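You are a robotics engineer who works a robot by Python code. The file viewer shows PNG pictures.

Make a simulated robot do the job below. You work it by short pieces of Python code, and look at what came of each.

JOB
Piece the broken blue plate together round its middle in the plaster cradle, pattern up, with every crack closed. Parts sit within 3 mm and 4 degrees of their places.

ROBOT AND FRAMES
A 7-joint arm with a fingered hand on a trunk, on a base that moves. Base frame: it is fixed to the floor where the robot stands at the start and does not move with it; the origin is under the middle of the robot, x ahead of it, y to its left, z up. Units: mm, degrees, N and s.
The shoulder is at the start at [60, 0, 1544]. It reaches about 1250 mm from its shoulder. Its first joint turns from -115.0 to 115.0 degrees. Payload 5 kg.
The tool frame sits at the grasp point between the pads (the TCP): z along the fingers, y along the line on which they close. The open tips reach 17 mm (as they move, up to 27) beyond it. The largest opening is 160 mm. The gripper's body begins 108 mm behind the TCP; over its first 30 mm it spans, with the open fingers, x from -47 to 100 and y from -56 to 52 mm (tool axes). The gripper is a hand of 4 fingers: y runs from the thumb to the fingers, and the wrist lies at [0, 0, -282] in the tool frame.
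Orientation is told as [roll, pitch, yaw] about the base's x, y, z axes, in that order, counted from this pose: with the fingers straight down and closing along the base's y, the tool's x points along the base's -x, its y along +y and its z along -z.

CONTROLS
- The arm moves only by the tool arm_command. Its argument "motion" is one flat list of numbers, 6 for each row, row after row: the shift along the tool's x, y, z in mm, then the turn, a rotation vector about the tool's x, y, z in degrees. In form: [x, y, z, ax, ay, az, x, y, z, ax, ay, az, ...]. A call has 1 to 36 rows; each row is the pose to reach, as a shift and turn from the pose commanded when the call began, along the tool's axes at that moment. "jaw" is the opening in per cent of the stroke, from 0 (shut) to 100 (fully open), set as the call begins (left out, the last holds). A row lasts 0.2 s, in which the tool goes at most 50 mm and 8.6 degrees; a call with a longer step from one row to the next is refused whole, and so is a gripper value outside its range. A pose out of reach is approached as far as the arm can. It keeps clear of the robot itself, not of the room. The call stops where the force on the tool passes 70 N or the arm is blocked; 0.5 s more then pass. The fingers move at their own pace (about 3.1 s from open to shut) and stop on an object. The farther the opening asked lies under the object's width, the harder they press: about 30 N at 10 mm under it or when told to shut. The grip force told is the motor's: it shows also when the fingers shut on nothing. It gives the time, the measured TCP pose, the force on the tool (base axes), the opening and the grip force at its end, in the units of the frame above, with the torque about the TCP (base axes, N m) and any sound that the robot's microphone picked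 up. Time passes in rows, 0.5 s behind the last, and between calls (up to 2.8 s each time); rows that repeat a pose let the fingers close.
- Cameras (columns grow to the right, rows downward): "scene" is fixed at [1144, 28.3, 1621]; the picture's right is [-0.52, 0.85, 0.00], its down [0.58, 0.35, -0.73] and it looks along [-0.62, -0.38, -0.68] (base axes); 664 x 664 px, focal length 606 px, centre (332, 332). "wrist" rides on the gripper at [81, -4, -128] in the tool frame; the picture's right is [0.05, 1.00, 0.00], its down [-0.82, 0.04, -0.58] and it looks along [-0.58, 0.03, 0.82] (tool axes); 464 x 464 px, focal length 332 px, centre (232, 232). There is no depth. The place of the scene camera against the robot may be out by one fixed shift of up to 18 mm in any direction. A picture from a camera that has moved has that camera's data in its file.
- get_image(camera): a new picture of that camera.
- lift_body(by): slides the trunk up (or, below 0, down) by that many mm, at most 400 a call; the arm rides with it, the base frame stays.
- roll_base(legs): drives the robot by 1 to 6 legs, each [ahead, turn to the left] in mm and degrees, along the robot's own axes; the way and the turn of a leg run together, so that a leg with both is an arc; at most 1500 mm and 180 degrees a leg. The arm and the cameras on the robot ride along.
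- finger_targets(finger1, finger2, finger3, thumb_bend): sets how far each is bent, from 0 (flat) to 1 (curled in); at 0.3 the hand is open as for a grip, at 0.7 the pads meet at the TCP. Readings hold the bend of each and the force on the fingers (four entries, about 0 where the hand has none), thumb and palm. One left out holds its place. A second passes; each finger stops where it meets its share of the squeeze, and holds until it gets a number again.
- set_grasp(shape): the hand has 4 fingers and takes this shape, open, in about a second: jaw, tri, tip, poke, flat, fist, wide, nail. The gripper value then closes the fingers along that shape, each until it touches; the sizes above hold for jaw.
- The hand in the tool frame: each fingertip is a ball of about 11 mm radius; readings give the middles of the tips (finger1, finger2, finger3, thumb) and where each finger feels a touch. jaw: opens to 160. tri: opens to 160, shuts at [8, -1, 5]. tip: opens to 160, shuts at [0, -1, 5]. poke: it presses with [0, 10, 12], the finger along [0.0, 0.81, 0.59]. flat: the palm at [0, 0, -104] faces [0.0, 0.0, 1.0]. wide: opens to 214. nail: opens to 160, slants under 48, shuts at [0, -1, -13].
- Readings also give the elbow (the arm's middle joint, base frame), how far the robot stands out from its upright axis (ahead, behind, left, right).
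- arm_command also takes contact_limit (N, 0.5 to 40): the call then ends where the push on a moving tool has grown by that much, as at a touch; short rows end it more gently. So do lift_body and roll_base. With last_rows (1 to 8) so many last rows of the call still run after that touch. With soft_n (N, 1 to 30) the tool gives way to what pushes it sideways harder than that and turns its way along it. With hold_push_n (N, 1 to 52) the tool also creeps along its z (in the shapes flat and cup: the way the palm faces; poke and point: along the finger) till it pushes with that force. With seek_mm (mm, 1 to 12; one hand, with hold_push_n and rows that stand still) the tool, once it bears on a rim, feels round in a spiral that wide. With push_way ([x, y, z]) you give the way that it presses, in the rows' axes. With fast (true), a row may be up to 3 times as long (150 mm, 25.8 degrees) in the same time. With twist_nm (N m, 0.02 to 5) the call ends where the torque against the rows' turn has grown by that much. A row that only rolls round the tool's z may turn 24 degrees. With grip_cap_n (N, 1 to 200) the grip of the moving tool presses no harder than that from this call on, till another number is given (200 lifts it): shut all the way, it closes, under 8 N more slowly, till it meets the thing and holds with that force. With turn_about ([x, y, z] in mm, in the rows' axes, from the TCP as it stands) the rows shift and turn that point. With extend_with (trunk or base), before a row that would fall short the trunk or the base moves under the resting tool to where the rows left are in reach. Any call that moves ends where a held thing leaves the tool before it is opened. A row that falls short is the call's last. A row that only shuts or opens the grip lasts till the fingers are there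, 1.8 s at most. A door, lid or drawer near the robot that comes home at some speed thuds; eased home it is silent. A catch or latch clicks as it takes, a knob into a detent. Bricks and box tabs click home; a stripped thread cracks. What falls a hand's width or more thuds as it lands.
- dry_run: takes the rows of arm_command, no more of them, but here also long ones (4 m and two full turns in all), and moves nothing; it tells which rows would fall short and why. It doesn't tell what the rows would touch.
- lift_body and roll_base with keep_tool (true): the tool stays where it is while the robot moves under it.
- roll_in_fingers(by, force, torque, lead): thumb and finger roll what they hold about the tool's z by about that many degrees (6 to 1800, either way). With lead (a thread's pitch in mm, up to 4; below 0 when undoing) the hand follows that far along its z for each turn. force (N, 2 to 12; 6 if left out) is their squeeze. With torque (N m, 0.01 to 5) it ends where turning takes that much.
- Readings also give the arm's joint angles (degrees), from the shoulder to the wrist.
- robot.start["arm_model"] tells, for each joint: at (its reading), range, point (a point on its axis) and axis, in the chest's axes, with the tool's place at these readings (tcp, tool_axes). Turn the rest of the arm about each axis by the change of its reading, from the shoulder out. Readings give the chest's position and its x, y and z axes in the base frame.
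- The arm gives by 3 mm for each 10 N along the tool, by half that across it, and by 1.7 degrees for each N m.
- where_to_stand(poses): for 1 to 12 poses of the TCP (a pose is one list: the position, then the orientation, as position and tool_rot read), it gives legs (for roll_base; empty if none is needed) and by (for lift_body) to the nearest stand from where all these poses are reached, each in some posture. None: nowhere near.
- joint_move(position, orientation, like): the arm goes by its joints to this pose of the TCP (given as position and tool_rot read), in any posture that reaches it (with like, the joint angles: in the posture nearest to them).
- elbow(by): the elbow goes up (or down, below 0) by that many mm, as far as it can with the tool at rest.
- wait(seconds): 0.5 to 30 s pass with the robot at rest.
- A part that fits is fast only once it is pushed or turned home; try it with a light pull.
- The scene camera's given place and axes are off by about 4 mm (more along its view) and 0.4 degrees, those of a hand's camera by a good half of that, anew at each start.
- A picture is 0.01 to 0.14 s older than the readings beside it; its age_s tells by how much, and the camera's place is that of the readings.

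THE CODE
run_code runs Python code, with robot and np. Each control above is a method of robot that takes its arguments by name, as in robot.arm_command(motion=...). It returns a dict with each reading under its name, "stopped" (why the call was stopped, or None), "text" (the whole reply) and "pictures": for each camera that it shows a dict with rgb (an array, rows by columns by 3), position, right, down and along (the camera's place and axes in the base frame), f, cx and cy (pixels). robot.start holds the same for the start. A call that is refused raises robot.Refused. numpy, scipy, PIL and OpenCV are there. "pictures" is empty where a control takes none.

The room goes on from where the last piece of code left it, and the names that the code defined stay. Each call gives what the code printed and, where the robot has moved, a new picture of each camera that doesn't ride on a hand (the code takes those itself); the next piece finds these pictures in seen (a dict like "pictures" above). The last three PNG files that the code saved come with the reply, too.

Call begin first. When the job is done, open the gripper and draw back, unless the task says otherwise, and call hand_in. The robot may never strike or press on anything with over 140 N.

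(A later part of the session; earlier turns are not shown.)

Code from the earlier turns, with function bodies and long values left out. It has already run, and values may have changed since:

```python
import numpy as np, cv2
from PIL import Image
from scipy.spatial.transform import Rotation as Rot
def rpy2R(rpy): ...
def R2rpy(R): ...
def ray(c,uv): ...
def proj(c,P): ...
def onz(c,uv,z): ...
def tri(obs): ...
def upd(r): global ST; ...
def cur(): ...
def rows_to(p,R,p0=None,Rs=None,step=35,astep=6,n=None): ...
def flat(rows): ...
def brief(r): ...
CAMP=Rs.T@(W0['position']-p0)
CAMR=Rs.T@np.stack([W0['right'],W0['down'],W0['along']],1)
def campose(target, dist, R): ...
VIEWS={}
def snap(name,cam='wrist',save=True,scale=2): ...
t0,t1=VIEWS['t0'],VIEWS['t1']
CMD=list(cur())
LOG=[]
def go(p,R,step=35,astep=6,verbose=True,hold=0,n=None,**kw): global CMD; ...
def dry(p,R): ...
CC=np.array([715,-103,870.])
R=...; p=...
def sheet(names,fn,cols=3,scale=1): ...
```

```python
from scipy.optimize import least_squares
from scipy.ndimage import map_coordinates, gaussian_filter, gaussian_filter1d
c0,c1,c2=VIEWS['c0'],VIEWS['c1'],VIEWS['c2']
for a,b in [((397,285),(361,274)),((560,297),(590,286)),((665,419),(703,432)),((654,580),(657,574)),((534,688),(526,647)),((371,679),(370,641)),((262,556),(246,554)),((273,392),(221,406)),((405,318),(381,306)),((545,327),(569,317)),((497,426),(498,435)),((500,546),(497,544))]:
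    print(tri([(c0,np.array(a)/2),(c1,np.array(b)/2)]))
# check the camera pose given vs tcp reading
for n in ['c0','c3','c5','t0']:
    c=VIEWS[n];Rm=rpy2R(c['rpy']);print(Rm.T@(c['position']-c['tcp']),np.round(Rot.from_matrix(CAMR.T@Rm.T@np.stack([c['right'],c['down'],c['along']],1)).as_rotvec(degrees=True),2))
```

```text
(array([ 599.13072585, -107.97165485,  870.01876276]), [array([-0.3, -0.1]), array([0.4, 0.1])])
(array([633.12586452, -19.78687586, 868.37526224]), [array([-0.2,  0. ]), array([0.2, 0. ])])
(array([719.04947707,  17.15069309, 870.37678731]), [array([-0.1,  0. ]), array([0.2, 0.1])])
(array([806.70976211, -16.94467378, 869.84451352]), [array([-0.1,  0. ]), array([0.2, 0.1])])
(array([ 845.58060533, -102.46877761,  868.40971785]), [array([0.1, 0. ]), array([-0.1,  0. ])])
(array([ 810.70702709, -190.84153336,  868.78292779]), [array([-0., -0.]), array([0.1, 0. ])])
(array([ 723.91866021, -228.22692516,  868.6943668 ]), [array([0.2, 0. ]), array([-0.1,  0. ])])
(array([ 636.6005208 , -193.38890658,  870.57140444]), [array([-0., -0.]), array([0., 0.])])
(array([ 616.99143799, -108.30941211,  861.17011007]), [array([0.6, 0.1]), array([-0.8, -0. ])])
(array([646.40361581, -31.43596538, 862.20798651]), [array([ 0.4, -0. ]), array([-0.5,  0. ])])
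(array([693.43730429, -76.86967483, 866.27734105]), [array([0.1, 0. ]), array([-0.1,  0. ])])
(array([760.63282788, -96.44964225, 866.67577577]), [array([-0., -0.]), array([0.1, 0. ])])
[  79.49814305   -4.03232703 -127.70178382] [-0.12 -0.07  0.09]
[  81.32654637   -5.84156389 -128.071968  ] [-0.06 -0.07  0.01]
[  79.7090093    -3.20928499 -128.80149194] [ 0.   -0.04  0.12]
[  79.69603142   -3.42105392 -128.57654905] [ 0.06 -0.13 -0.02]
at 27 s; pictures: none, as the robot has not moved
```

```python
def camR(c): return np.stack([c['right'],c['down'],c['along']],1)
def orth(R):
    U,s,Vt=np.linalg.svd(R);return U@Vt
def adj(c,x,src='cam'):
    # x: dpos(3, cam axes), drot(3 deg, cam axes), df
    if src=='cam': P=np.array(c['position']);R=orth(camR(c))
    else:
        Rm=rpy2R(c['rpy']);P=np.array(c['tcp'])+Rm@CAMP;R=Rm@orth(CAMR)
    P=P+R@x[:3];R=R@Rot.from_rotvec(x[3:6],degrees=True).as_matrix()
    d=dict(c);d.update(position=P,right=R[:,0],down=R[:,1],along=R[:,2],f=c['f']+(x[6] if len(x)>6 else 0));return d
def octa(cx,cy,z,a,th):
    an=np.radians(th+22.5+45*np.arange(8));r=a/np.cos(np.pi/8)
    return np.stack([cx+r*np.cos(an),cy+r*np.sin(an),np.full(8,z)],1)
def lin(im):
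    x=im.astype(float)/255
    return np.where(x<0.04045,x/12.92,((x+0.055)/1.055)**2.4)
def edgepts(img,a,b,rng=4,n=None,sign=0,m=0.12,sig=0.0):
    a=np.array(a,float);b=np.array(b,float);L=np.linalg.norm(b-a);t=(b-a)/L;nn=np.array([t[1],-t[0]])
    n=n or max(3,int(L/3));ss=np.arange(-rng,rng+.01,.25);out=[];mag=[]
    for u in np.linspace(m,1-m,n):
        q=a+(b-a)*u
        pr=0
        for du in(-1,0,1):
            P=q+du*t+ss[:,None]*nn
            pr=pr+map_coordinates(img,[P[:,1]-.5,P[:,0]-.5],order=1,mode='nearest')/3
        g=gaussian_filter1d(pr,3,order=1,mode='nearest')*4
        g=np.abs(g) if sign==0 else g*sign
        k=np.argmax(g[2:-2])+2
        den=g[k-1]-2*g[k]+g[k+1];o=0.5*(g[k-1]-g[k+1])/den if den<0 else 0
        out.append(q+(ss[k]+np.clip(o,-1,1)*.25)*nn);mag.append(g[k])
    return np.array(out),np.array(mag)
def linedist(pts,a,b):
    t=(b-a)/np.linalg.norm(b-a);return (pts-a)@np.array([t[1],-t[0]])
cn=['c%d'%i for i in range(9)]
oc=np.array([722,-105.5,869.3,114.5,-23.3]);x0=np.zeros(7)
def getedges(cams,oc,rng):
    E=[]
    for n in cn:
        c=cams[n];V=octa(*oc);uv=proj(c,V);img=c['rgb'][:,:,2].astype(float)
        for k in range(8):
            mid=(V[k]+V[(k+1)%8])/2;nrm=mid-np.r_[oc[:3]]
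            if (c['position']-mid)@nrm>0: continue
            p,m=edgepts(img,uv[k],uv[(k+1)%8],rng=rng)
            E.append((n,k,p[m>8]))
    return E
for src in ['cam','tcp']:
    x=x0.copy();o=oc.copy()
    for rng in (7,4,3):
        cams={n:adj(VIEWS[n],x,src) for n in cn};E=getedges(cams,o,rng)
        def f(v):
            cams={n:adj(VIEWS[n],np.r_[v[5:11],0],src) for n in cn};V=octa(*v[:5]);uv={n:proj(cams[n],V) for n in cn}
            return np.concatenate([linedist(p,uv[n][k],uv[n][(k+1)%8]) for n,k,p in E]+[v[5:8]/2*2,v[8:11]/.25*2])
        s=least_squares(f,np.r_[o,x[:6]],loss='soft_l1',f_scale=.5);o=s.x[:5];x=np.r_[s.x[5:],0]
    print(src,np.round(o,2),np.round(x,2),np.median(np.abs(s.fun)),np.std(s.fun))
    i=0;out={}
    for n,k,p in E:
        out.setdefault(n,[]).append((k,round(float(np.median(s.fun[i:i+len(p)])),2)));i+=len(p)
    for n in out: print(n,out[n])
```

```text
cam [ 723.   -104.16  872.18  112.02  -21.34] [-1.69  5.14  3.42  0.58  0.43  0.03  0.  ] 0.4157039425663281 0.7333100133193807
c0 [(0, -0.09), (1, 0.22), (2, 0.39), (3, 0.23), (4, 0.0), (5, -0.38), (6, -0.55), (7, -0.31)]
c1 [(0, 0.98), (1, 0.58), (5, -0.44), (6, 0.67), (7, 1.18)]
c2 [(0, 0.29), (1, 0.27), (2, -0.13), (3, 0.09), (4, 0.71), (5, 0.8), (6, 0.32), (7, 0.01)]
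c3 [(0, -1.35), (1, -0.26), (2, 0.62), (3, 1.1), (4, 0.86), (5, -0.01), (6, -1.12), (7, -1.53)]
c4 [(0, 0.85), (1, -0.0), (2, -0.67), (3, -0.9), (4, -0.42), (5, 0.22), (6, 1.0), (7, 1.1)]
c5 [(0, -0.78), (1, -0.75), (2, 0.17), (3, 1.66), (5, 0.03), (6, -0.66), (7, -0.75)]
c6 [(0, 0.68), (1, -0.42), (3, -0.28), (4, 0.2), (5, 0.93), (6, 1.54), (7, 1.46)]
c7 [(0, 0.2), (1, 0.05), (2, -0.04), (3, -0.31), (4, -0.47), (5, -0.39), (6, -0.08), (7, 0.1)]
c8 [(0, -0.8), (1, 0.15), (3, 0.22), (4, -0.29), (5, -0.26), (6, -0.33), (7, -0.84)]
tcp [ 722.04 -103.77  873.73  112.37  -21.6 ] [-1.35  1.48  1.29  0.01  0.41  0.35  0.  ] 0.3349596018759393 0.4860098789056133
c0 [(0, -0.35), (1, -0.38), (2, -0.25), (3, -0.12), (4, 0.1), (5, 0.12), (6, -0.02), (7, -0.11)]
c1 [(0, -0.12), (1, 0.48), (5, -0.89), (6, -0.41), (7, -0.26)]
c2 [(0, 0.15), (1, 0.56), (2, 0.73), (3, 0.94), (4, 0.53), (6, -1.12), (7, -0.64)]
c3 [(0, 0.22), (1, 0.15), (2, 0.01), (3, 0.0), (4, 0.25), (5, 0.47), (6, 0.48), (7, 0.45)]
c4 [(0, -0.03), (1, -0.5), (2, -0.63), (3, -0.38), (4, 0.1), (5, 0.47), (6, 0.65), (7, 0.36)]
c5 [(0, 0.4), (1, 0.3), (2, 0.41), (3, 0.41), (5, -0.3), (6, 0.31), (7, 0.48)]
c6 [(0, 0.37), (1, 0.69), (3, -0.48), (4, -0.87), (5, -0.69), (6, -0.34), (7, -0.14)]
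c7 [(0, -0.24), (1, -0.16), (2, 0.0), (3, 0.02), (4, -0.04), (5, -0.08), (6, -0.13), (7, -0.24)]
c8 [(0, -0.61), (1, -0.34), (3, -0.02), (4, 0.16), (5, 0.12), (6, -0.14), (7, -0.58)]
at 27 s; pictures: none, as the robot has not moved
```

```python
XC=np.array([-1.35,1.48,1.29,0.01,0.41,0.35,0.]);OC=np.array([722.04,-103.77,873.73,112.37,-21.6])
# correct command estimate by mean offset
dp=np.mean([np.array(l[2]['position'])-l[0] for l in LOG],0);print(dp)
CMD[0]=CMD[0]+dp
SH={'A':(528,-520),'B':(592,-375),'C':(645,-578),'D':(705,-430),'E':(765,-630),'F':(820,-478)}
go([680,-100,1040],rpy2R([0,20,-20]))
for k in 'BDFECA':
    R=rpy2R([0,35,-20]);p=campose([*SH[k],851],255,R)
    t=dry(p,R);print(k,np.round(p),t[:100])
    if k=='B': go(p+[0,0,70],R)
    if t.startswith('every'):
        r=go(p,R,hold=2);print(r['joint angles']);snap(k+'0',save=False)
sheet([k+'0' for k in 'ABCDEF' if k+'0' in VIEWS],'sheet.png')
```

```text
[-1.05856736  2.04335837  0.53556915]
p=[679.5, -99.1, 1041.0] rpy=[0.3, 19.6, -20.2] F=[-0.3, 0.5, -0.3] T=[0.01, 0.0, 0.02] w=159.7 g=0.1 stop=None | err [-0.5  0.9  1. ] [ 0.13 -0.47 -0.3 ]
B [ 583. -375.  955.] every row is in reach
p=[580.5, -376.0, 1024.1] rpy=[0.3, 34.7, -20.0] F=[0.3, -0.1, -0.5] T=[-0.01, -0.05, 0.0] w=159.7 g=0.1 stop=None | err [-2.5 -0.5 -0.9] [ 0.13 -0.37 -0.17]
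p=[583.7, -373.3, 953.6] rpy=[0.0, 34.7, -20.1] F=[0.1, 0.5, 0.6] T=[0.04, 0.01, -0.01] w=159.7 g=0.1 stop=None | err [ 0.7  2.2 -1.4] [-0.1  -0.28 -0.1 ]
[46.7, 89.0, 27.8, 59.8, 141.3, -75.2, 97.7]
D [ 696. -430.  955.] would fall short: row 10, 11, 12 (row 10: the arm is stretched; short by 10.0 mm and 0.0 degrees; th
F [ 811. -478.  955.] would fall short: row 5, 6, 7, 8, 9, 10, 11, 12 (row 5: the arm is stretched; short by 9.0 mm and 0.
E [ 756. -630.  955.] would fall short: row 5, 6, 7, 8, 9, 10, 11, 12 (row 5: the arm is stretched; short by 27.0 mm and 0
C [ 636. -578.  955.] would fall short: row 8, 9, 10, 11, 12 (row 8: the arm is stretched; short by 17.0 mm and 0.0 degree
A [ 519. -520.  955.] every row is in reach
p=[521.8, -523.4, 954.3] rpy=[0.0, 34.7, -20.1] F=[0.9, 0.3, 0.5] T=[-0.01, -0.04, 0.0] w=159.7 g=0.1 stop=None | err [ 2.8 -2.9 -0.7] [-0.1  -0.28 -0.1 ]
[53.8, 92.8, 25.8, 47.1, 138.6, -80.7, 84.5]
at 35 s; pictures: scene, sheet.png
```

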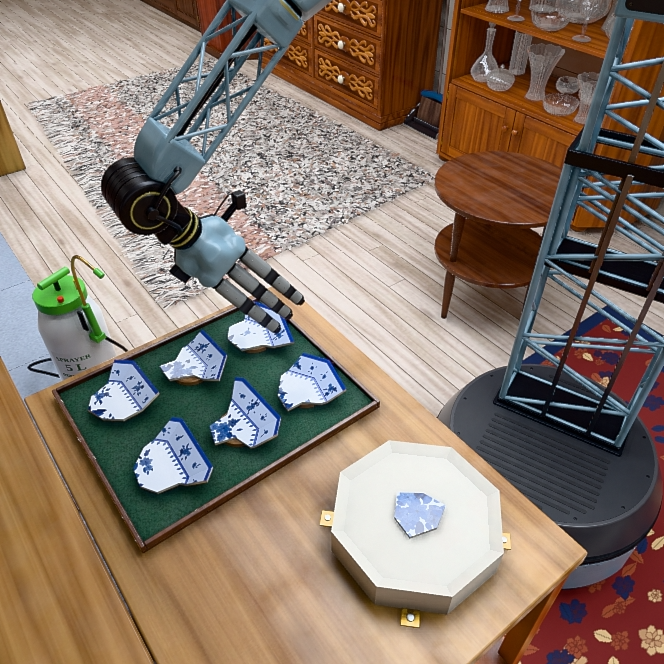

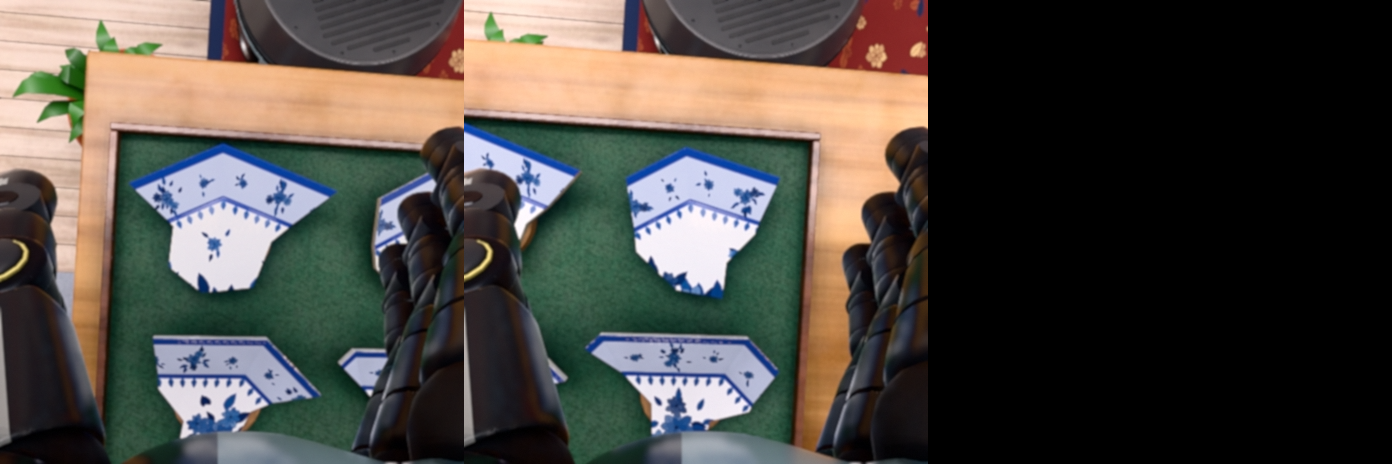

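```python
go(CMD[0]+[0,0,80],CMD[1])
r=upd(robot.lift_body(by=-200,keep_tool=True));print(r['text'])
CMD=list(cur())
for k in 'CEFD':
    R=rpy2R([0,35,-20]);p=campose([*SH[k],851],255,R)
    t=dry(p,R);print(k,np.round(p),t[:150])
```

```text
p=[519.0, -519.6, 1032.8] rpy=[0.0, 34.7, -20.1] F=[0.6, -0.6, -0.7] T=[-0.01, 0.0, 0.02] w=159.7 g=0.0 stop=None | err [-0.   0.9 -2.2] [-0.1  -0.28 -0.1 ]
time: 40.5
position: [519.4, -520.0, 1033.7]
tool_rot: [0.0, 34.7, -20.1]
contact_force: [-0.1, 0.0, -0.9]
ft_torque: [0.02, 0.0, 0.02]
gripper_width: 159.7
grip_force: 0.0
shape: jaw
bend: [0.3, 0.3, 0.3, 0.3]
finger forces: [0.0, 0.1, 0.1, 0.1, 0.0, 0.0]
fingertips: [[30.6, 89.6, 6.3], [0.6, 90.2, 5.4], [-30.1, 90.1, 5.2], [0.0, -92.0, 3.6]]
joint angles: [58.8, 66.1, 29.3, 68.7, 143.8, -88.2, 86.7]
elbow: [319.9, -395.0, 1506.5]
trunk travel left (down, up): [-694.0, 296.0]
robot x, y, heading: [-2.1, -0.9, -0.3]
stands out: [735.0, 310.0, 350.0, 635.0]
chest position: [-0.0, 0.2, 1342.1]
chest axes: [[1.0, 0.0, 0.0], [0.0, 1.0, 0.0002], [0.0, -0.0002, 1.0]]
C [ 636. -578.  955.] would fall short: row 12 (row 12: the arm is stretched; short by 14.0 mm and 0.0 degrees; the last pose is in reach with the trunk moved by -100.0 mm;
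E [ 756. -630.  955.] would fall short: row 6, 7, 8, 9, 10, 11, 12 (row 6: the arm is stretched; short by 8.0 mm and 0.0 degrees; no clear posture reaches the last pose fro
F [ 811. -478.  955.] would fall short: row 8, 9, 10, 11, 12 (row 8: joint 6 at its end (1 is at the shoulder); short by 25.0 mm and 0.0 degrees; no clear posture reaches t
D [ 696. -430.  955.] every row is in reach
at 40 s; pictures: scene
```

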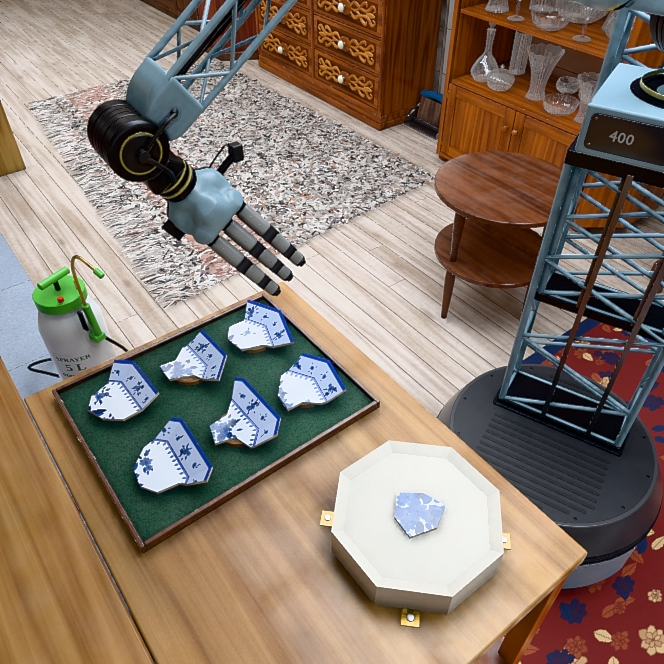

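```python
go([600,-480,1050],rpy2R([0,10,50]),verbose=False)
go([620,-480,1050],rpy2R([0,25,120]),verbose=False)
r=go([640,-500,1030],rpy2R([0,35,160]));print(r['joint angles'])
for k in 'CEFDBA':
    R=rpy2R([0,35,160]);p=campose([*SH[k],851],250,R)
    t=dry(p,R);print(k,np.round(p),t[:150])
    if t.startswith('every'):
        r=go(p,R,hold=2);print(r['joint angles']);snap(k+'1',save=False)
sheet([k+'1' for k in 'ABCDEF' if k+'1' in VIEWS],'sheet.png')
```

```text
p=[639.6, -498.4, 1029.2] rpy=[0.0, 34.9, 159.9] F=[-0.1, -1.0, -1.0] T=[-0.02, 0.03, 0.0] w=159.7 g=0.0 stop=None | err [-0.4  1.6 -0.8] [ 0.03  0.09 -0.1 ]
[77.7, 54.8, 41.4, 110.0, 59.7, -13.4, -11.5]
C [ 654. -578.  950.] every row is in reach
p=[652.1, -579.0, 950.8] rpy=[0.1, 35.2, 160.1] F=[0.4, -0.7, -0.3] T=[0.01, -0.02, -0.01] w=159.7 g=0.2 stop=None | err [-1.8 -1.3  0.8] [-0.15 -0.16  0.04]
[74.5, 63.8, 34.2, 97.0, 61.5, -7.2, -18.0]
E [ 774. -630.  950.] every row is in reach
p=[771.3, -631.7, 952.3] rpy=[0.0, 35.0, 159.9] F=[0.3, 0.3, 0.7] T=[0.0, -0.01, 0.01] w=159.7 g=0.1 stop=None | err [-2.6 -2.   2.3] [ 0.  -0.  -0.1]
[46.7, 65.8, 1.5, 74.0, 59.3, 15.7, 9.0]
F [ 829. -478.  950.] every row is in reach
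p=[828.8, -476.0, 954.2] rpy=[0.2, 35.2, 160.1] F=[-0.2, 0.3, 0.2] T=[0.01, 0.05, 0.0] w=159.7 g=0.1 stop=None | err [-0.1  1.7  4.2] [-0.22 -0.13 -0.02]
[43.4, 62.0, 13.8, 85.6, 62.4, -0.7, 6.8]
D [ 714. -430.  950.] every row is in reach
p=[712.8, -430.1, 951.5] rpy=[0.1, 35.2, 160.0] F=[-0.2, -1.3, -0.7] T=[0.03, -0.02, -0.01] w=159.7 g=0.0 stop=None | err [-1.1 -0.4  1.5] [-0.15 -0.16 -0.06]
[65.2, 62.4, 36.8, 106.3, 41.1, -19.8, 11.9]
B [ 601. -375.  950.] every row is in reach
p=[601.4, -375.0, 950.6] rpy=[0.1, 35.2, 160.1] F=[0.0, 0.0, -0.4] T=[0.0, 0.01, -0.04] w=159.7 g=0.1 stop=None | err [ 0.5 -0.3  0.6] [-0.15 -0.16  0.04]
[77.5, 62.9, 43.8, 123.9, 28.8, -31.5, 17.3]
A [ 537. -520.  950.] every row is in reach
p=[535.7, -518.9, 950.1] rpy=[0.1, 35.2, 160.1] F=[0.3, 0.3, 0.7] T=[0.01, -0.01, -0.02] w=159.7 g=0.1 stop=None | err [-1.2  0.8  0.1] [-0.15 -0.16  0.04]
[87.4, 61.2, 39.1, 115.3, 24.5, -15.0, 11.8]
at 57 s; pictures: scene, sheet.png
```

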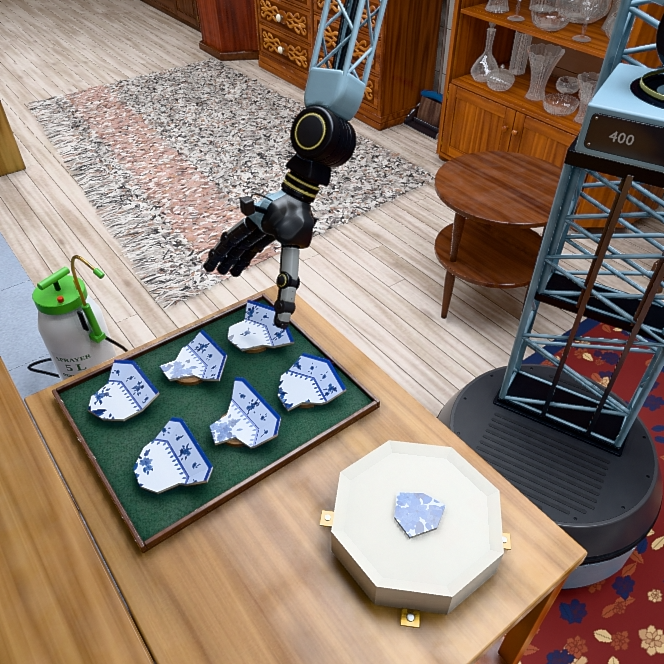

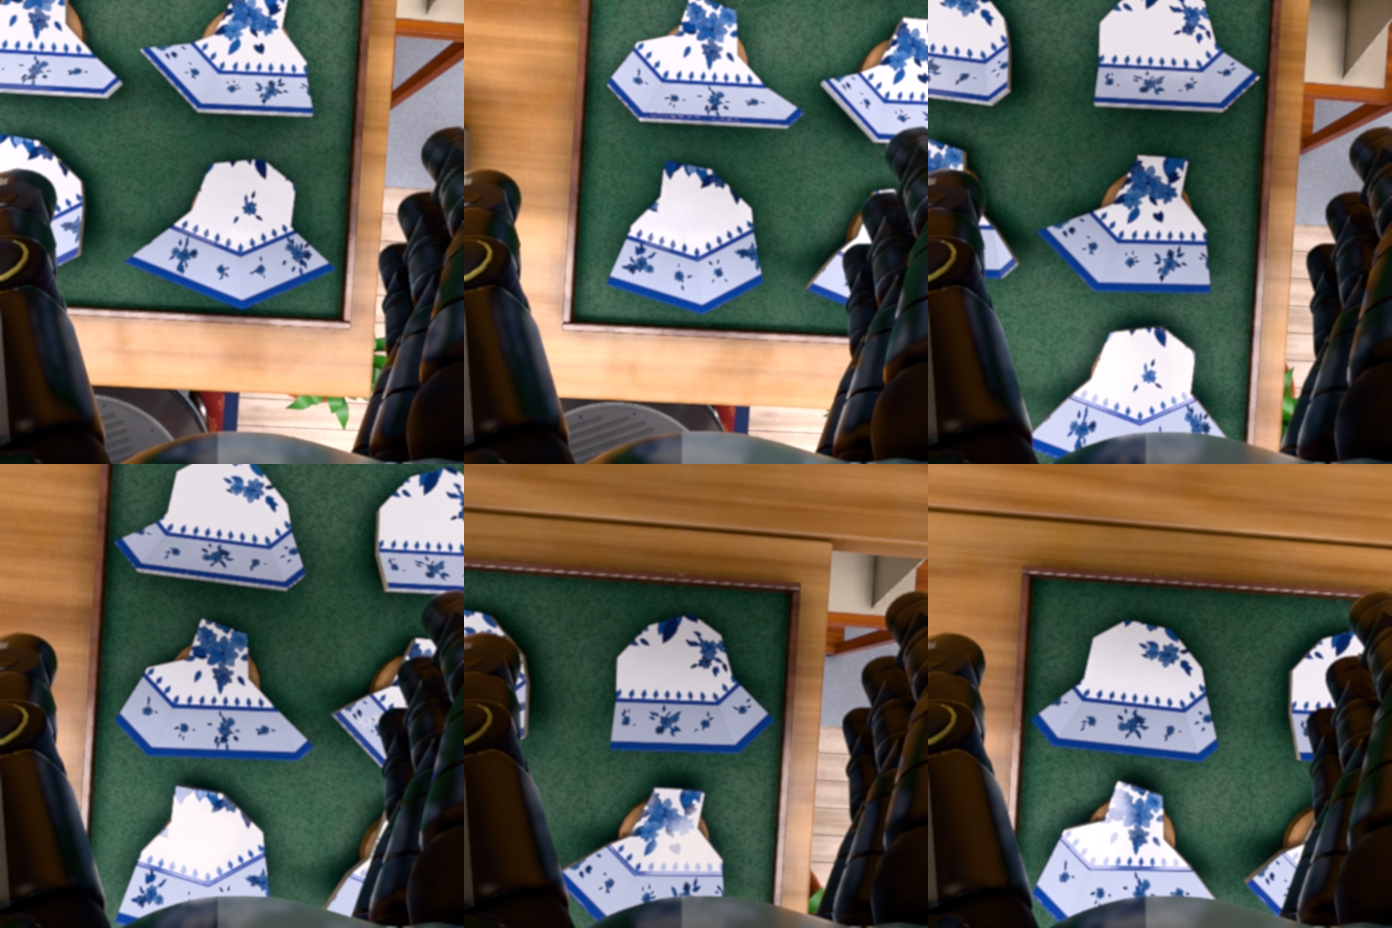

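```python
go(CMD[0]+[0,0,50],CMD[1],verbose=False)
for nm,rpy,tg,d in [('o0',[0,5,160],(590,-540,851),290),('o1',[0,5,160],(650,-400,851),290),('o2',[0,10,160],(760,-450,851),290),('o3',[0,10,160],(700,-600,851),290),('o4',[0,5,70],(690,-600,851),300),('o5',[0,5,70],(720,-430,851),300),('o6',[0,5,70],(570,-450,851),300)]:
    R=rpy2R(rpy);p=campose(tg,d,R)
    t=dry(p,R);print(nm,np.round(p),t[:150])
    if t.startswith('every'):
        r=go(p,R,hold=2);snap(nm,save=False)
sheet([n for n in VIEWS if n[0]=='o'],'sheet.png')
def crop(name,cen,half=110,sc=4,grid=True):
    c=VIEWS[name];u,v=np.round(cen).astype(int)
    M=np.array([[sc,0,-(u-half)*sc+(sc-1)/2],[0,sc,-(v-half)*sc+(sc-1)/2]],float)
    im=cv2.warpAffine(c['rgb'],M,(2*half*sc,2*half*sc),flags=cv2.INTER_CUBIC)
    return im
a=[crop(k+'1',(232,232),116,4) for k in 'ABCDEF']
Image.fromarray(np.hstack(a[:2])).save('x1.png')
Image.fromarray(np.vstack([np.hstack(a[2:4]),np.hstack(a[4:6])])).save('x2.png')
```

```text
o0 [ 664. -562.  967.] every row is in reach
p=[664.6, -560.1, 964.9] rpy=[0.2, 5.0, 160.2] F=[1.0, 1.3, -0.6] T=[0.0, 0.01, 0.0] w=159.7 g=0.1 stop=None | err [ 0.9  1.9 -2.2] [-0.19  0.07  0.18]
o1 [ 724. -422.  967.] every row is in reach
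p=[726.2, -422.3, 966.8] rpy=[0.1, 5.3, 160.2] F=[-1.0, -0.3, -1.0] T=[-0.01, 0.03, 0.03] w=159.7 g=0.0 stop=None | err [ 2.5 -0.3 -0.3] [-0.2  -0.25  0.19]
o2 [ 824. -468.  973.] every row is in reach
p=[825.1, -471.4, 972.8] rpy=[0.0, 9.9, 159.7] F=[0.3, -0.2, -0.2] T=[0.02, 0.01, -0.03] w=159.7 g=0.0 stop=None | err [ 1.2 -3.  -0.6] [ 0.03  0.09 -0.3 ]
o3 [ 764. -618.  973.] every row is in reach
p=[764.5, -619.5, 972.1] rpy=[-0.1, 9.9, 159.7] F=[0.2, 0.3, 0.1] T=[-0.02, 0.01, 0.04] w=159.7 g=0.0 stop=None | err [ 0.6 -1.1 -1.3] [ 0.13  0.06 -0.28]
o4 [ 667. -679.  976.] every row is in reach
p=[666.1, -677.8, 974.9] rpy=[-0.2, 4.9, 69.7] F=[-0.1, -0.6, 0.3] T=[-0.01, 0.0, -0.01] w=159.7 g=0.0 stop=None | err [-0.5  0.7 -0.9] [ 0.03 -0.22 -0.28]
o5 [ 697. -509.  976.] every row is in reach
p=[696.4, -510.3, 976.1] rpy=[-0.2, 5.0, 69.8] F=[1.0, -0.5, 0.6] T=[0.02, -0.03, -0.01] w=159.7 g=0.1 stop=None | err [-0.2 -1.8  0.3] [-0.07 -0.19 -0.18]
o6 [ 547. -529.  976.] every row is in reach
p=[546.7, -526.6, 974.3] rpy=[-0.2, 4.9, 69.8] F=[0.2, -0.3, 0.8] T=[0.0, -0.04, -0.02] w=159.7 g=0.1 stop=None | err [ 0.1  1.9 -1.5] [ 0.03 -0.22 -0.18]
at 72 s; pictures: scene, sheet.png, x1.png, x2.png
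```

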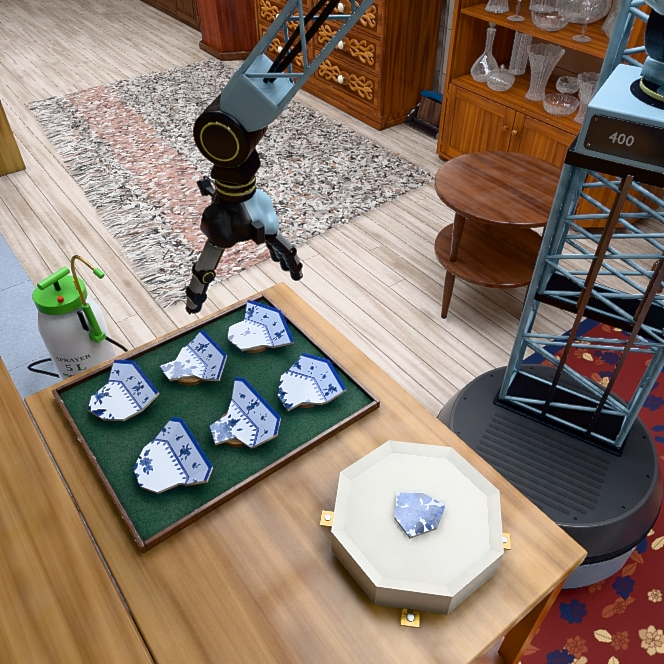

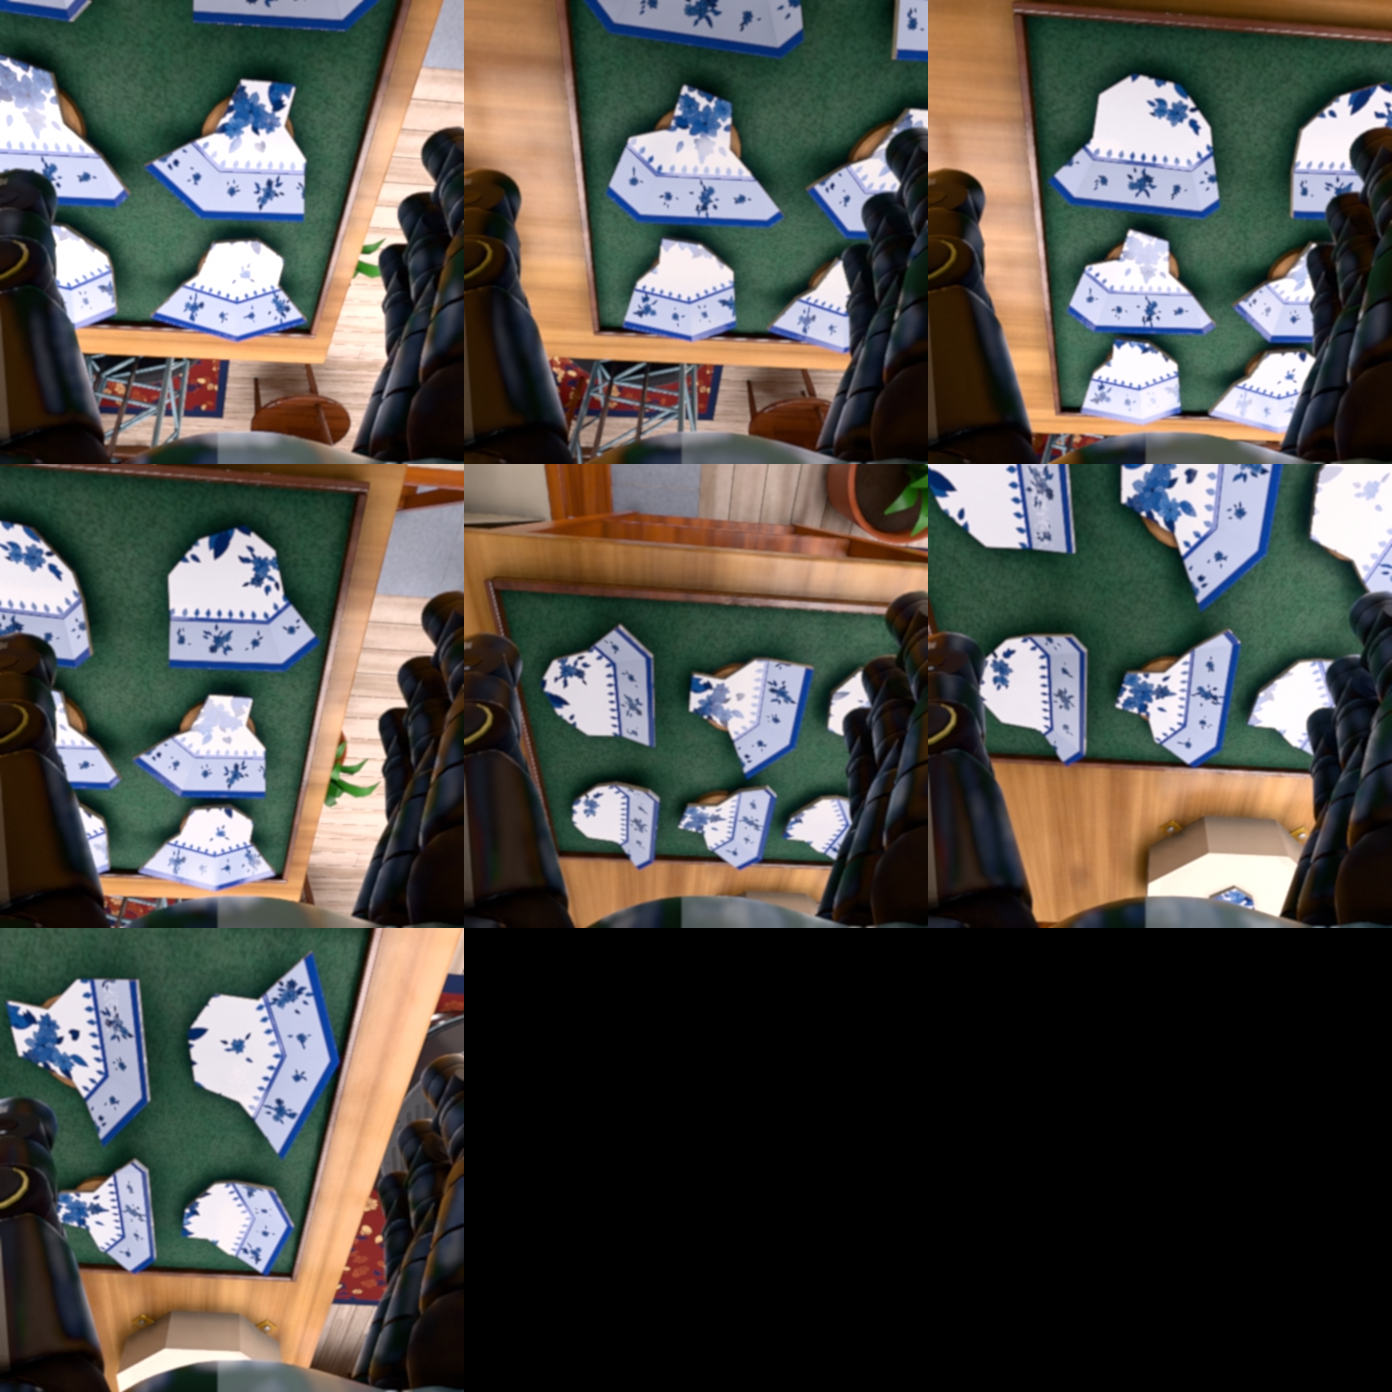

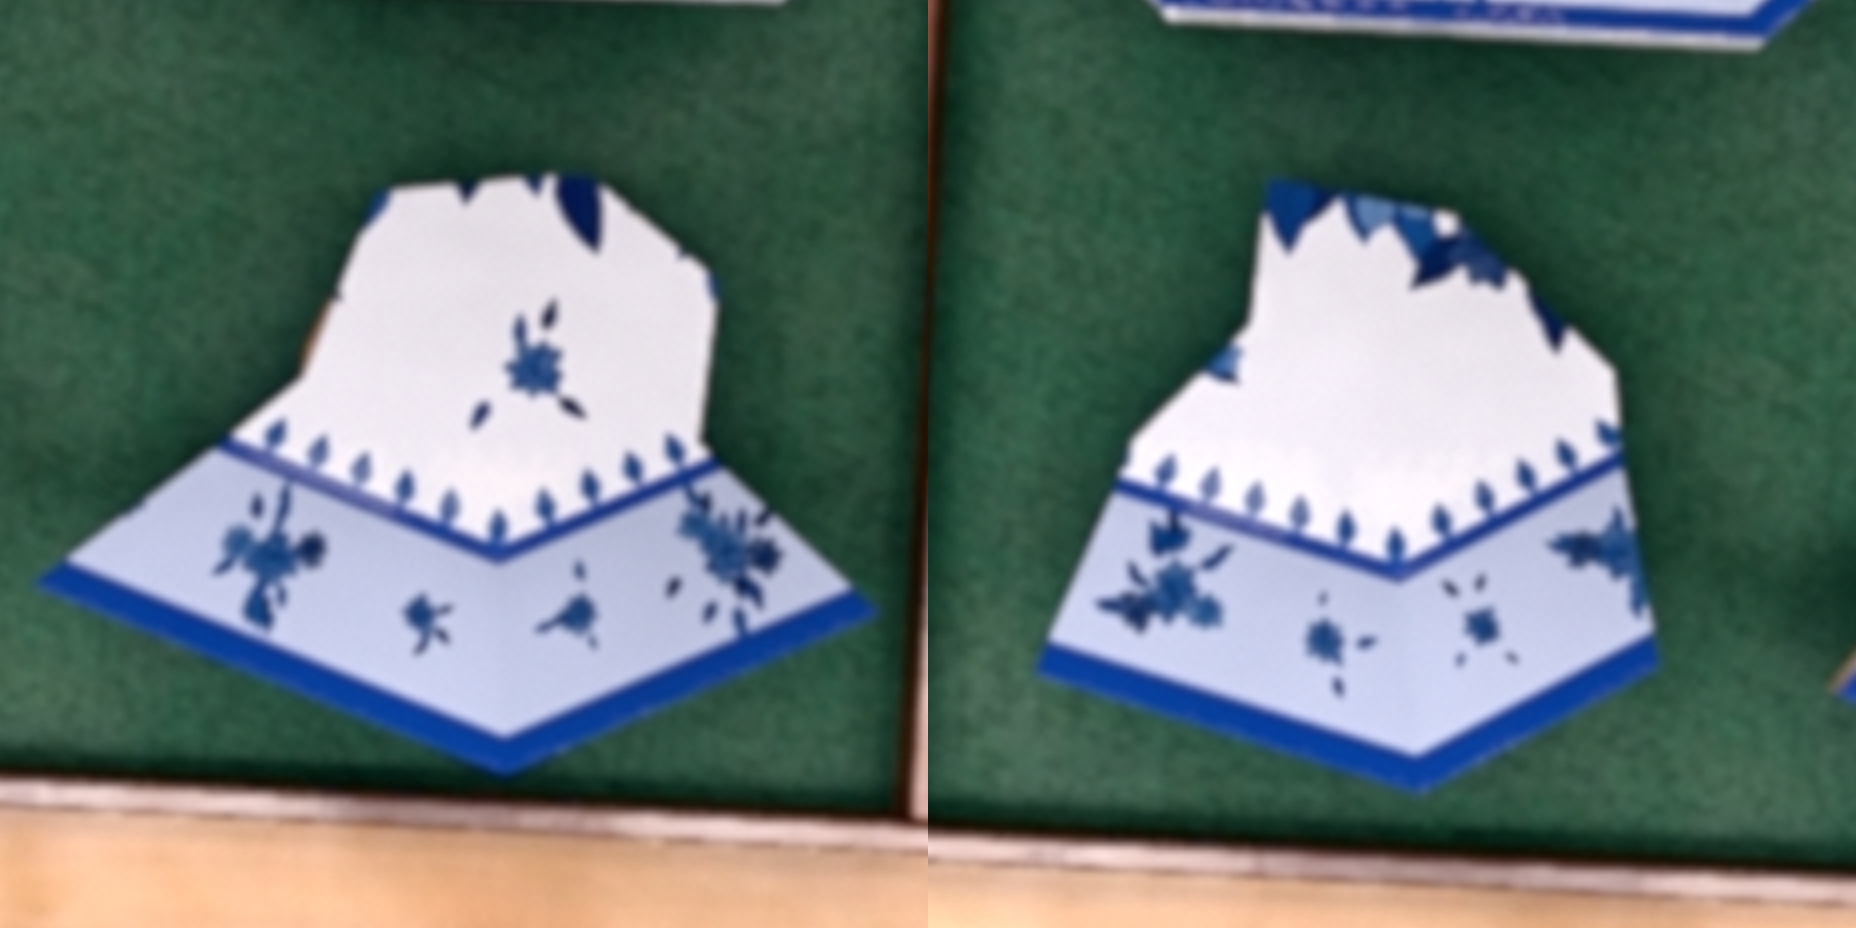

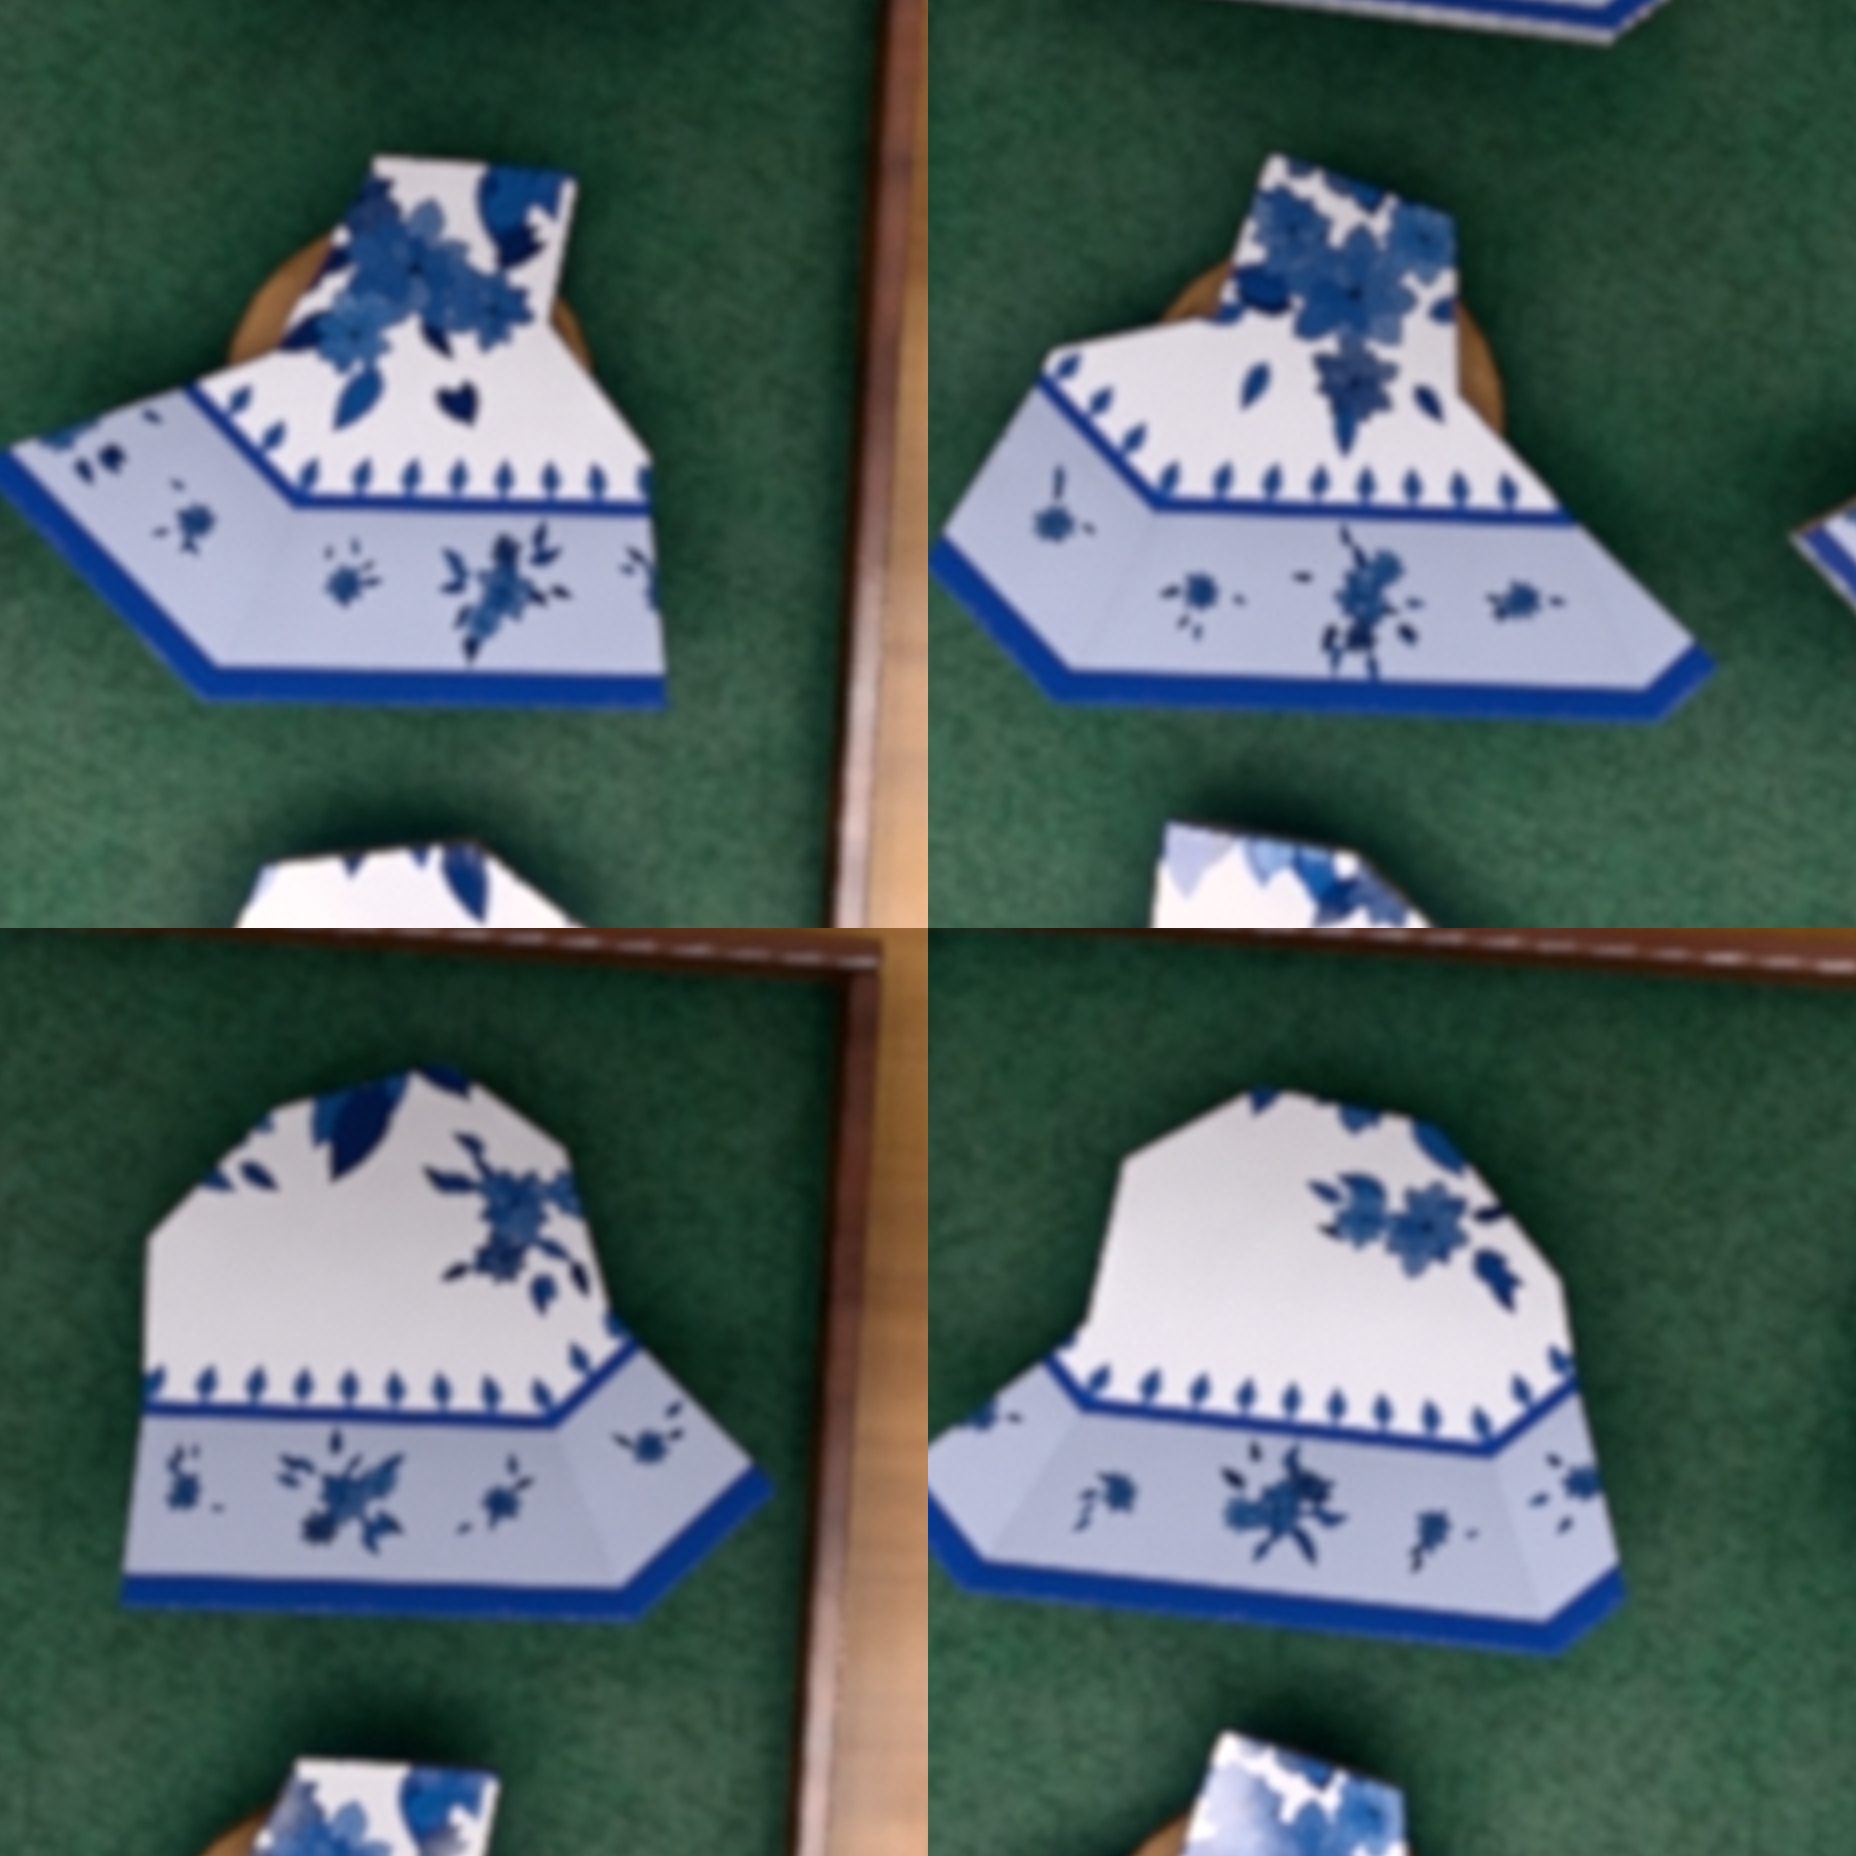

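```python
PX={'A':[(37,581),(222,442),(302,376),(385,188),(587,170),(718,280),(703,440),(720,462),(878,607),(506,777)],
'B':[(1036,670),(1117,486),(1133,440),(1248,325),(1268,177),(1453,210),(1616,368),(1624,460),(1659,662),(1420,796)],
'C':[(-10,463),(185,388),(277,349),(376,155),(578,175),(553,322),(651,455),(648,515),(667,712),(204,701)],
'D':[(921,555),(1037,378),(1052,348),(1210,315),(1272,153),(1453,215),(1458,395),(1582,526),(1717,665),(1658,722),(1057,702)],
'E':[(122,1606),(143,1414),(149,1237),(277,1108),(447,1058),(568,1148),(609,1312),(641,1346),(774,1490),(636,1622)],
'F':[(897,1470),(1040,1358),(1087,1322),(1124,1160),(1262,1086),(1432,1120),(1563,1280),(1579,1385),(1626,1597),(1558,1657),(968,1588)]}
FC={'A':[(499,562)],'B':[(1399,581)],'C':[(294,508)],'D':[(1582,526),(1155,512)],'E':[(555,1428)],'F':[(1493,1458),(1083,1411)]}
OFF={'A':(0,0),'B':(928,0),'C':(0,0),'D':(928,0),'E':(0,928),'F':(928,928)}
def cam(n): return adj(VIEWS[n],XC,'tcp')
W3={}
for k in PX:
    uv=(np.array(PX[k])-OFF[k])/4+116;c=cam(k+'1')
    z=np.array([872]+[853]*7+[872]*(len(uv)-8))
    P=np.array([onz(c,u,zz) for u,zz in zip(uv,z)])
    fc=np.array([onz(c,(np.array(u)-OFF[k])/4+116,853) for u in FC[k]])
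    W3[k]=(P,fc)
    print(k,np.round(np.linalg.norm(np.diff(P[:,:2],axis=0,append=P[:1,:2]),axis=1),1), np.linalg.norm(fc[0]-fc[-1]))
c=cam('c7');
Image.fromarray(crop('c7',(232,240),60,8)).save('x1.png')
```

```text
A [37.1 19.1 38.1 37.8 31.9 30.1  5.2 34.2 70.9 86.5] 0.0
B [32.7  9.  30.1 27.7 34.9 42.4 17.3 35.1 47.3 69.1] 0.0
C [32.7 18.4 40.5 37.8 27.9 30.9 11.3 33.3 79.6 54.3] 0.0
D [ 34.9   6.2  29.8  32.3  35.6  33.7  33.9  30.9  14.3 103.7  34.1] 79.77438160099938
E [32.6 32.9 33.8 33.1 28.2 31.7  8.8 32.6 33.3 88.8] 0.0
F [ 28.2  11.   31.1  29.4  32.6  39.1  20.2  37.7  15.9 103.1  23.7] 77.53605206830814
at 72 s; pictures: x1.png
```

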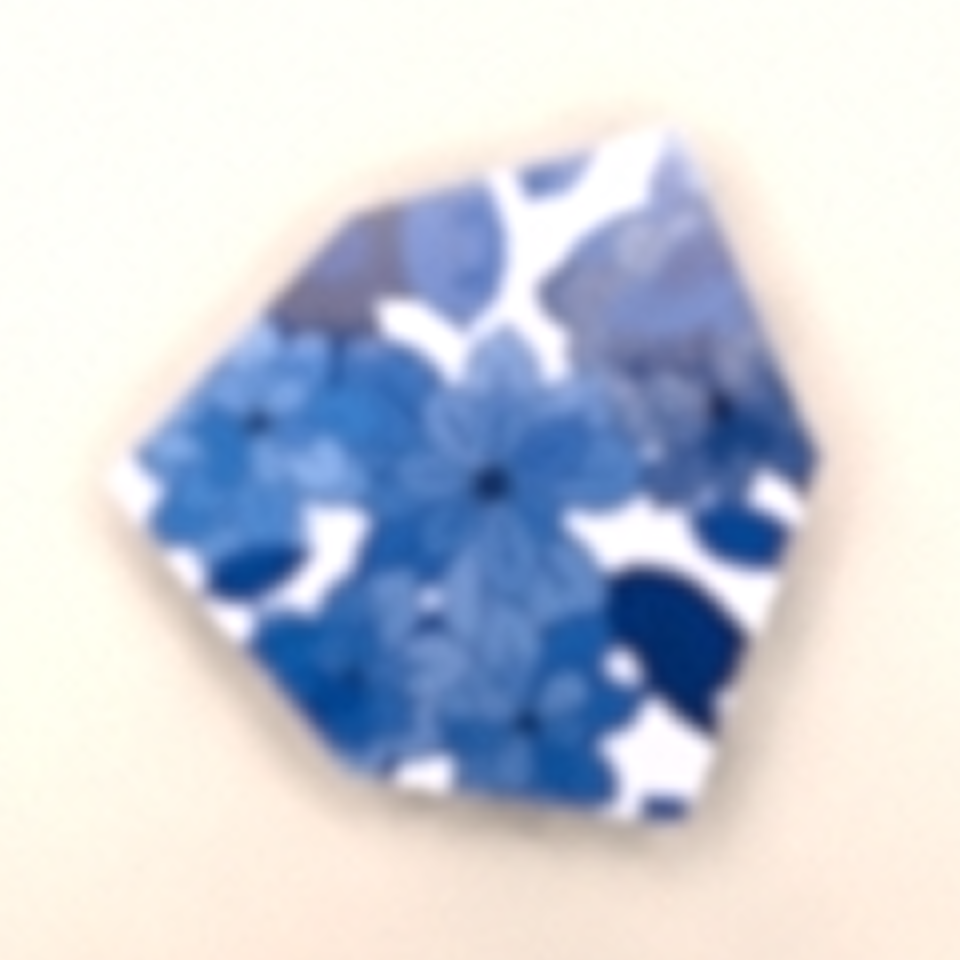

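```python
def rz(a): 
    a=np.radians(a);return np.array([[np.cos(a),-np.sin(a),0],[np.sin(a),np.cos(a),0],[0,0,1]])
NRM=np.array([[np.cos(a),np.sin(a)] for a in np.radians(45*np.arange(8))])
def apo(xy): return (np.asarray(xy)[...,:2]@NRM.T).max(-1)
G=dict(a1=95.,a2=125.,sl=np.tan(np.radians(30)),ab=120.,al=94.)
def hz(xy,G=G): return np.maximum(0,apo(xy)-G['a1'])*G['sl']
# initial poses: local frame with faces at multiples of 45deg; the first corner (index 9) at angle +22.5 
POSE={};LOC={}
for k,(P,fc) in W3.items():
    src=[np.array([np.cos(np.radians(22.5)),np.sin(np.radians(22.5))])*a/np.cos(np.pi/8) for a in (125,95)]
    def f(v):
        Rr=rz(v[2])[:2,:2];L=(P[:,:2]-v[:2])@Rr;F=(fc[:,:2]-v[:2])@Rr
        res=list(apo(L[[0,8]])-125)+list(apo(L[[1,7]])-95)+list(L[9]-src[0])+list(F[0]-src[1])
        return res
    d=P[9,:2]-fc[0,:2];an=np.degrees(np.arctan2(d[1],d[0]))
    s=least_squares(f,np.r_[P[9,:2]-d/np.linalg.norm(d)*135,an-22.5])
    POSE[k]=np.r_[s.x,853.];print(k,np.round(s.x,1),np.round(s.fun,1))
    LOC[k]=(P[:,:2]-s.x[:2])@rz(s.x[2])[:2,:2]
def toW(pose,xy,G=G,dz=0):
    xy=np.asarray(xy,float);L=np.concatenate([xy,hz(xy,G)[...,None]+dz],-1)
    return L@rz(pose[2]).T+np.array([pose[0],pose[1],pose[3]])
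from matplotlib.path import Path
```

```text
A [ 603.7 -550.7  140. ] [ 0.9  0.6 -1.9 -1.6  2.3  0.8 -0.6 -0.1]
B [ 669.5 -393.2  144.4] [ 1.   0.7 -1.7 -1.4  2.   0.8 -0.7 -0.2]
C [ 719.  -616.1  115.2] [ 0.1  1.5 -1.  -1.8  1.5  1.  -0.5 -0.9]
D [ 782.2 -456.2  159.5] [ 1.5  0.4 -1.  -0.5  1.2 -0.3 -1.5  0.8]
E [ 850.6 -641.6 -200. ] [ 1.2  1.2 -1.3 -1.4  1.5  0.5 -1.3 -0.4]
F [ 902.7 -497.2  154.3] [-1.4  0.8  0.7 -1.9  1.8  0.8 -0.6 -0.5]
Traceback (most recent call last):
  File "code15", line 23, in <module>
    from matplotlib.path import Path
ModuleNotFoundError: No module named 'matplotlib'
at 72 s; pictures: none, as the robot has not moved
```

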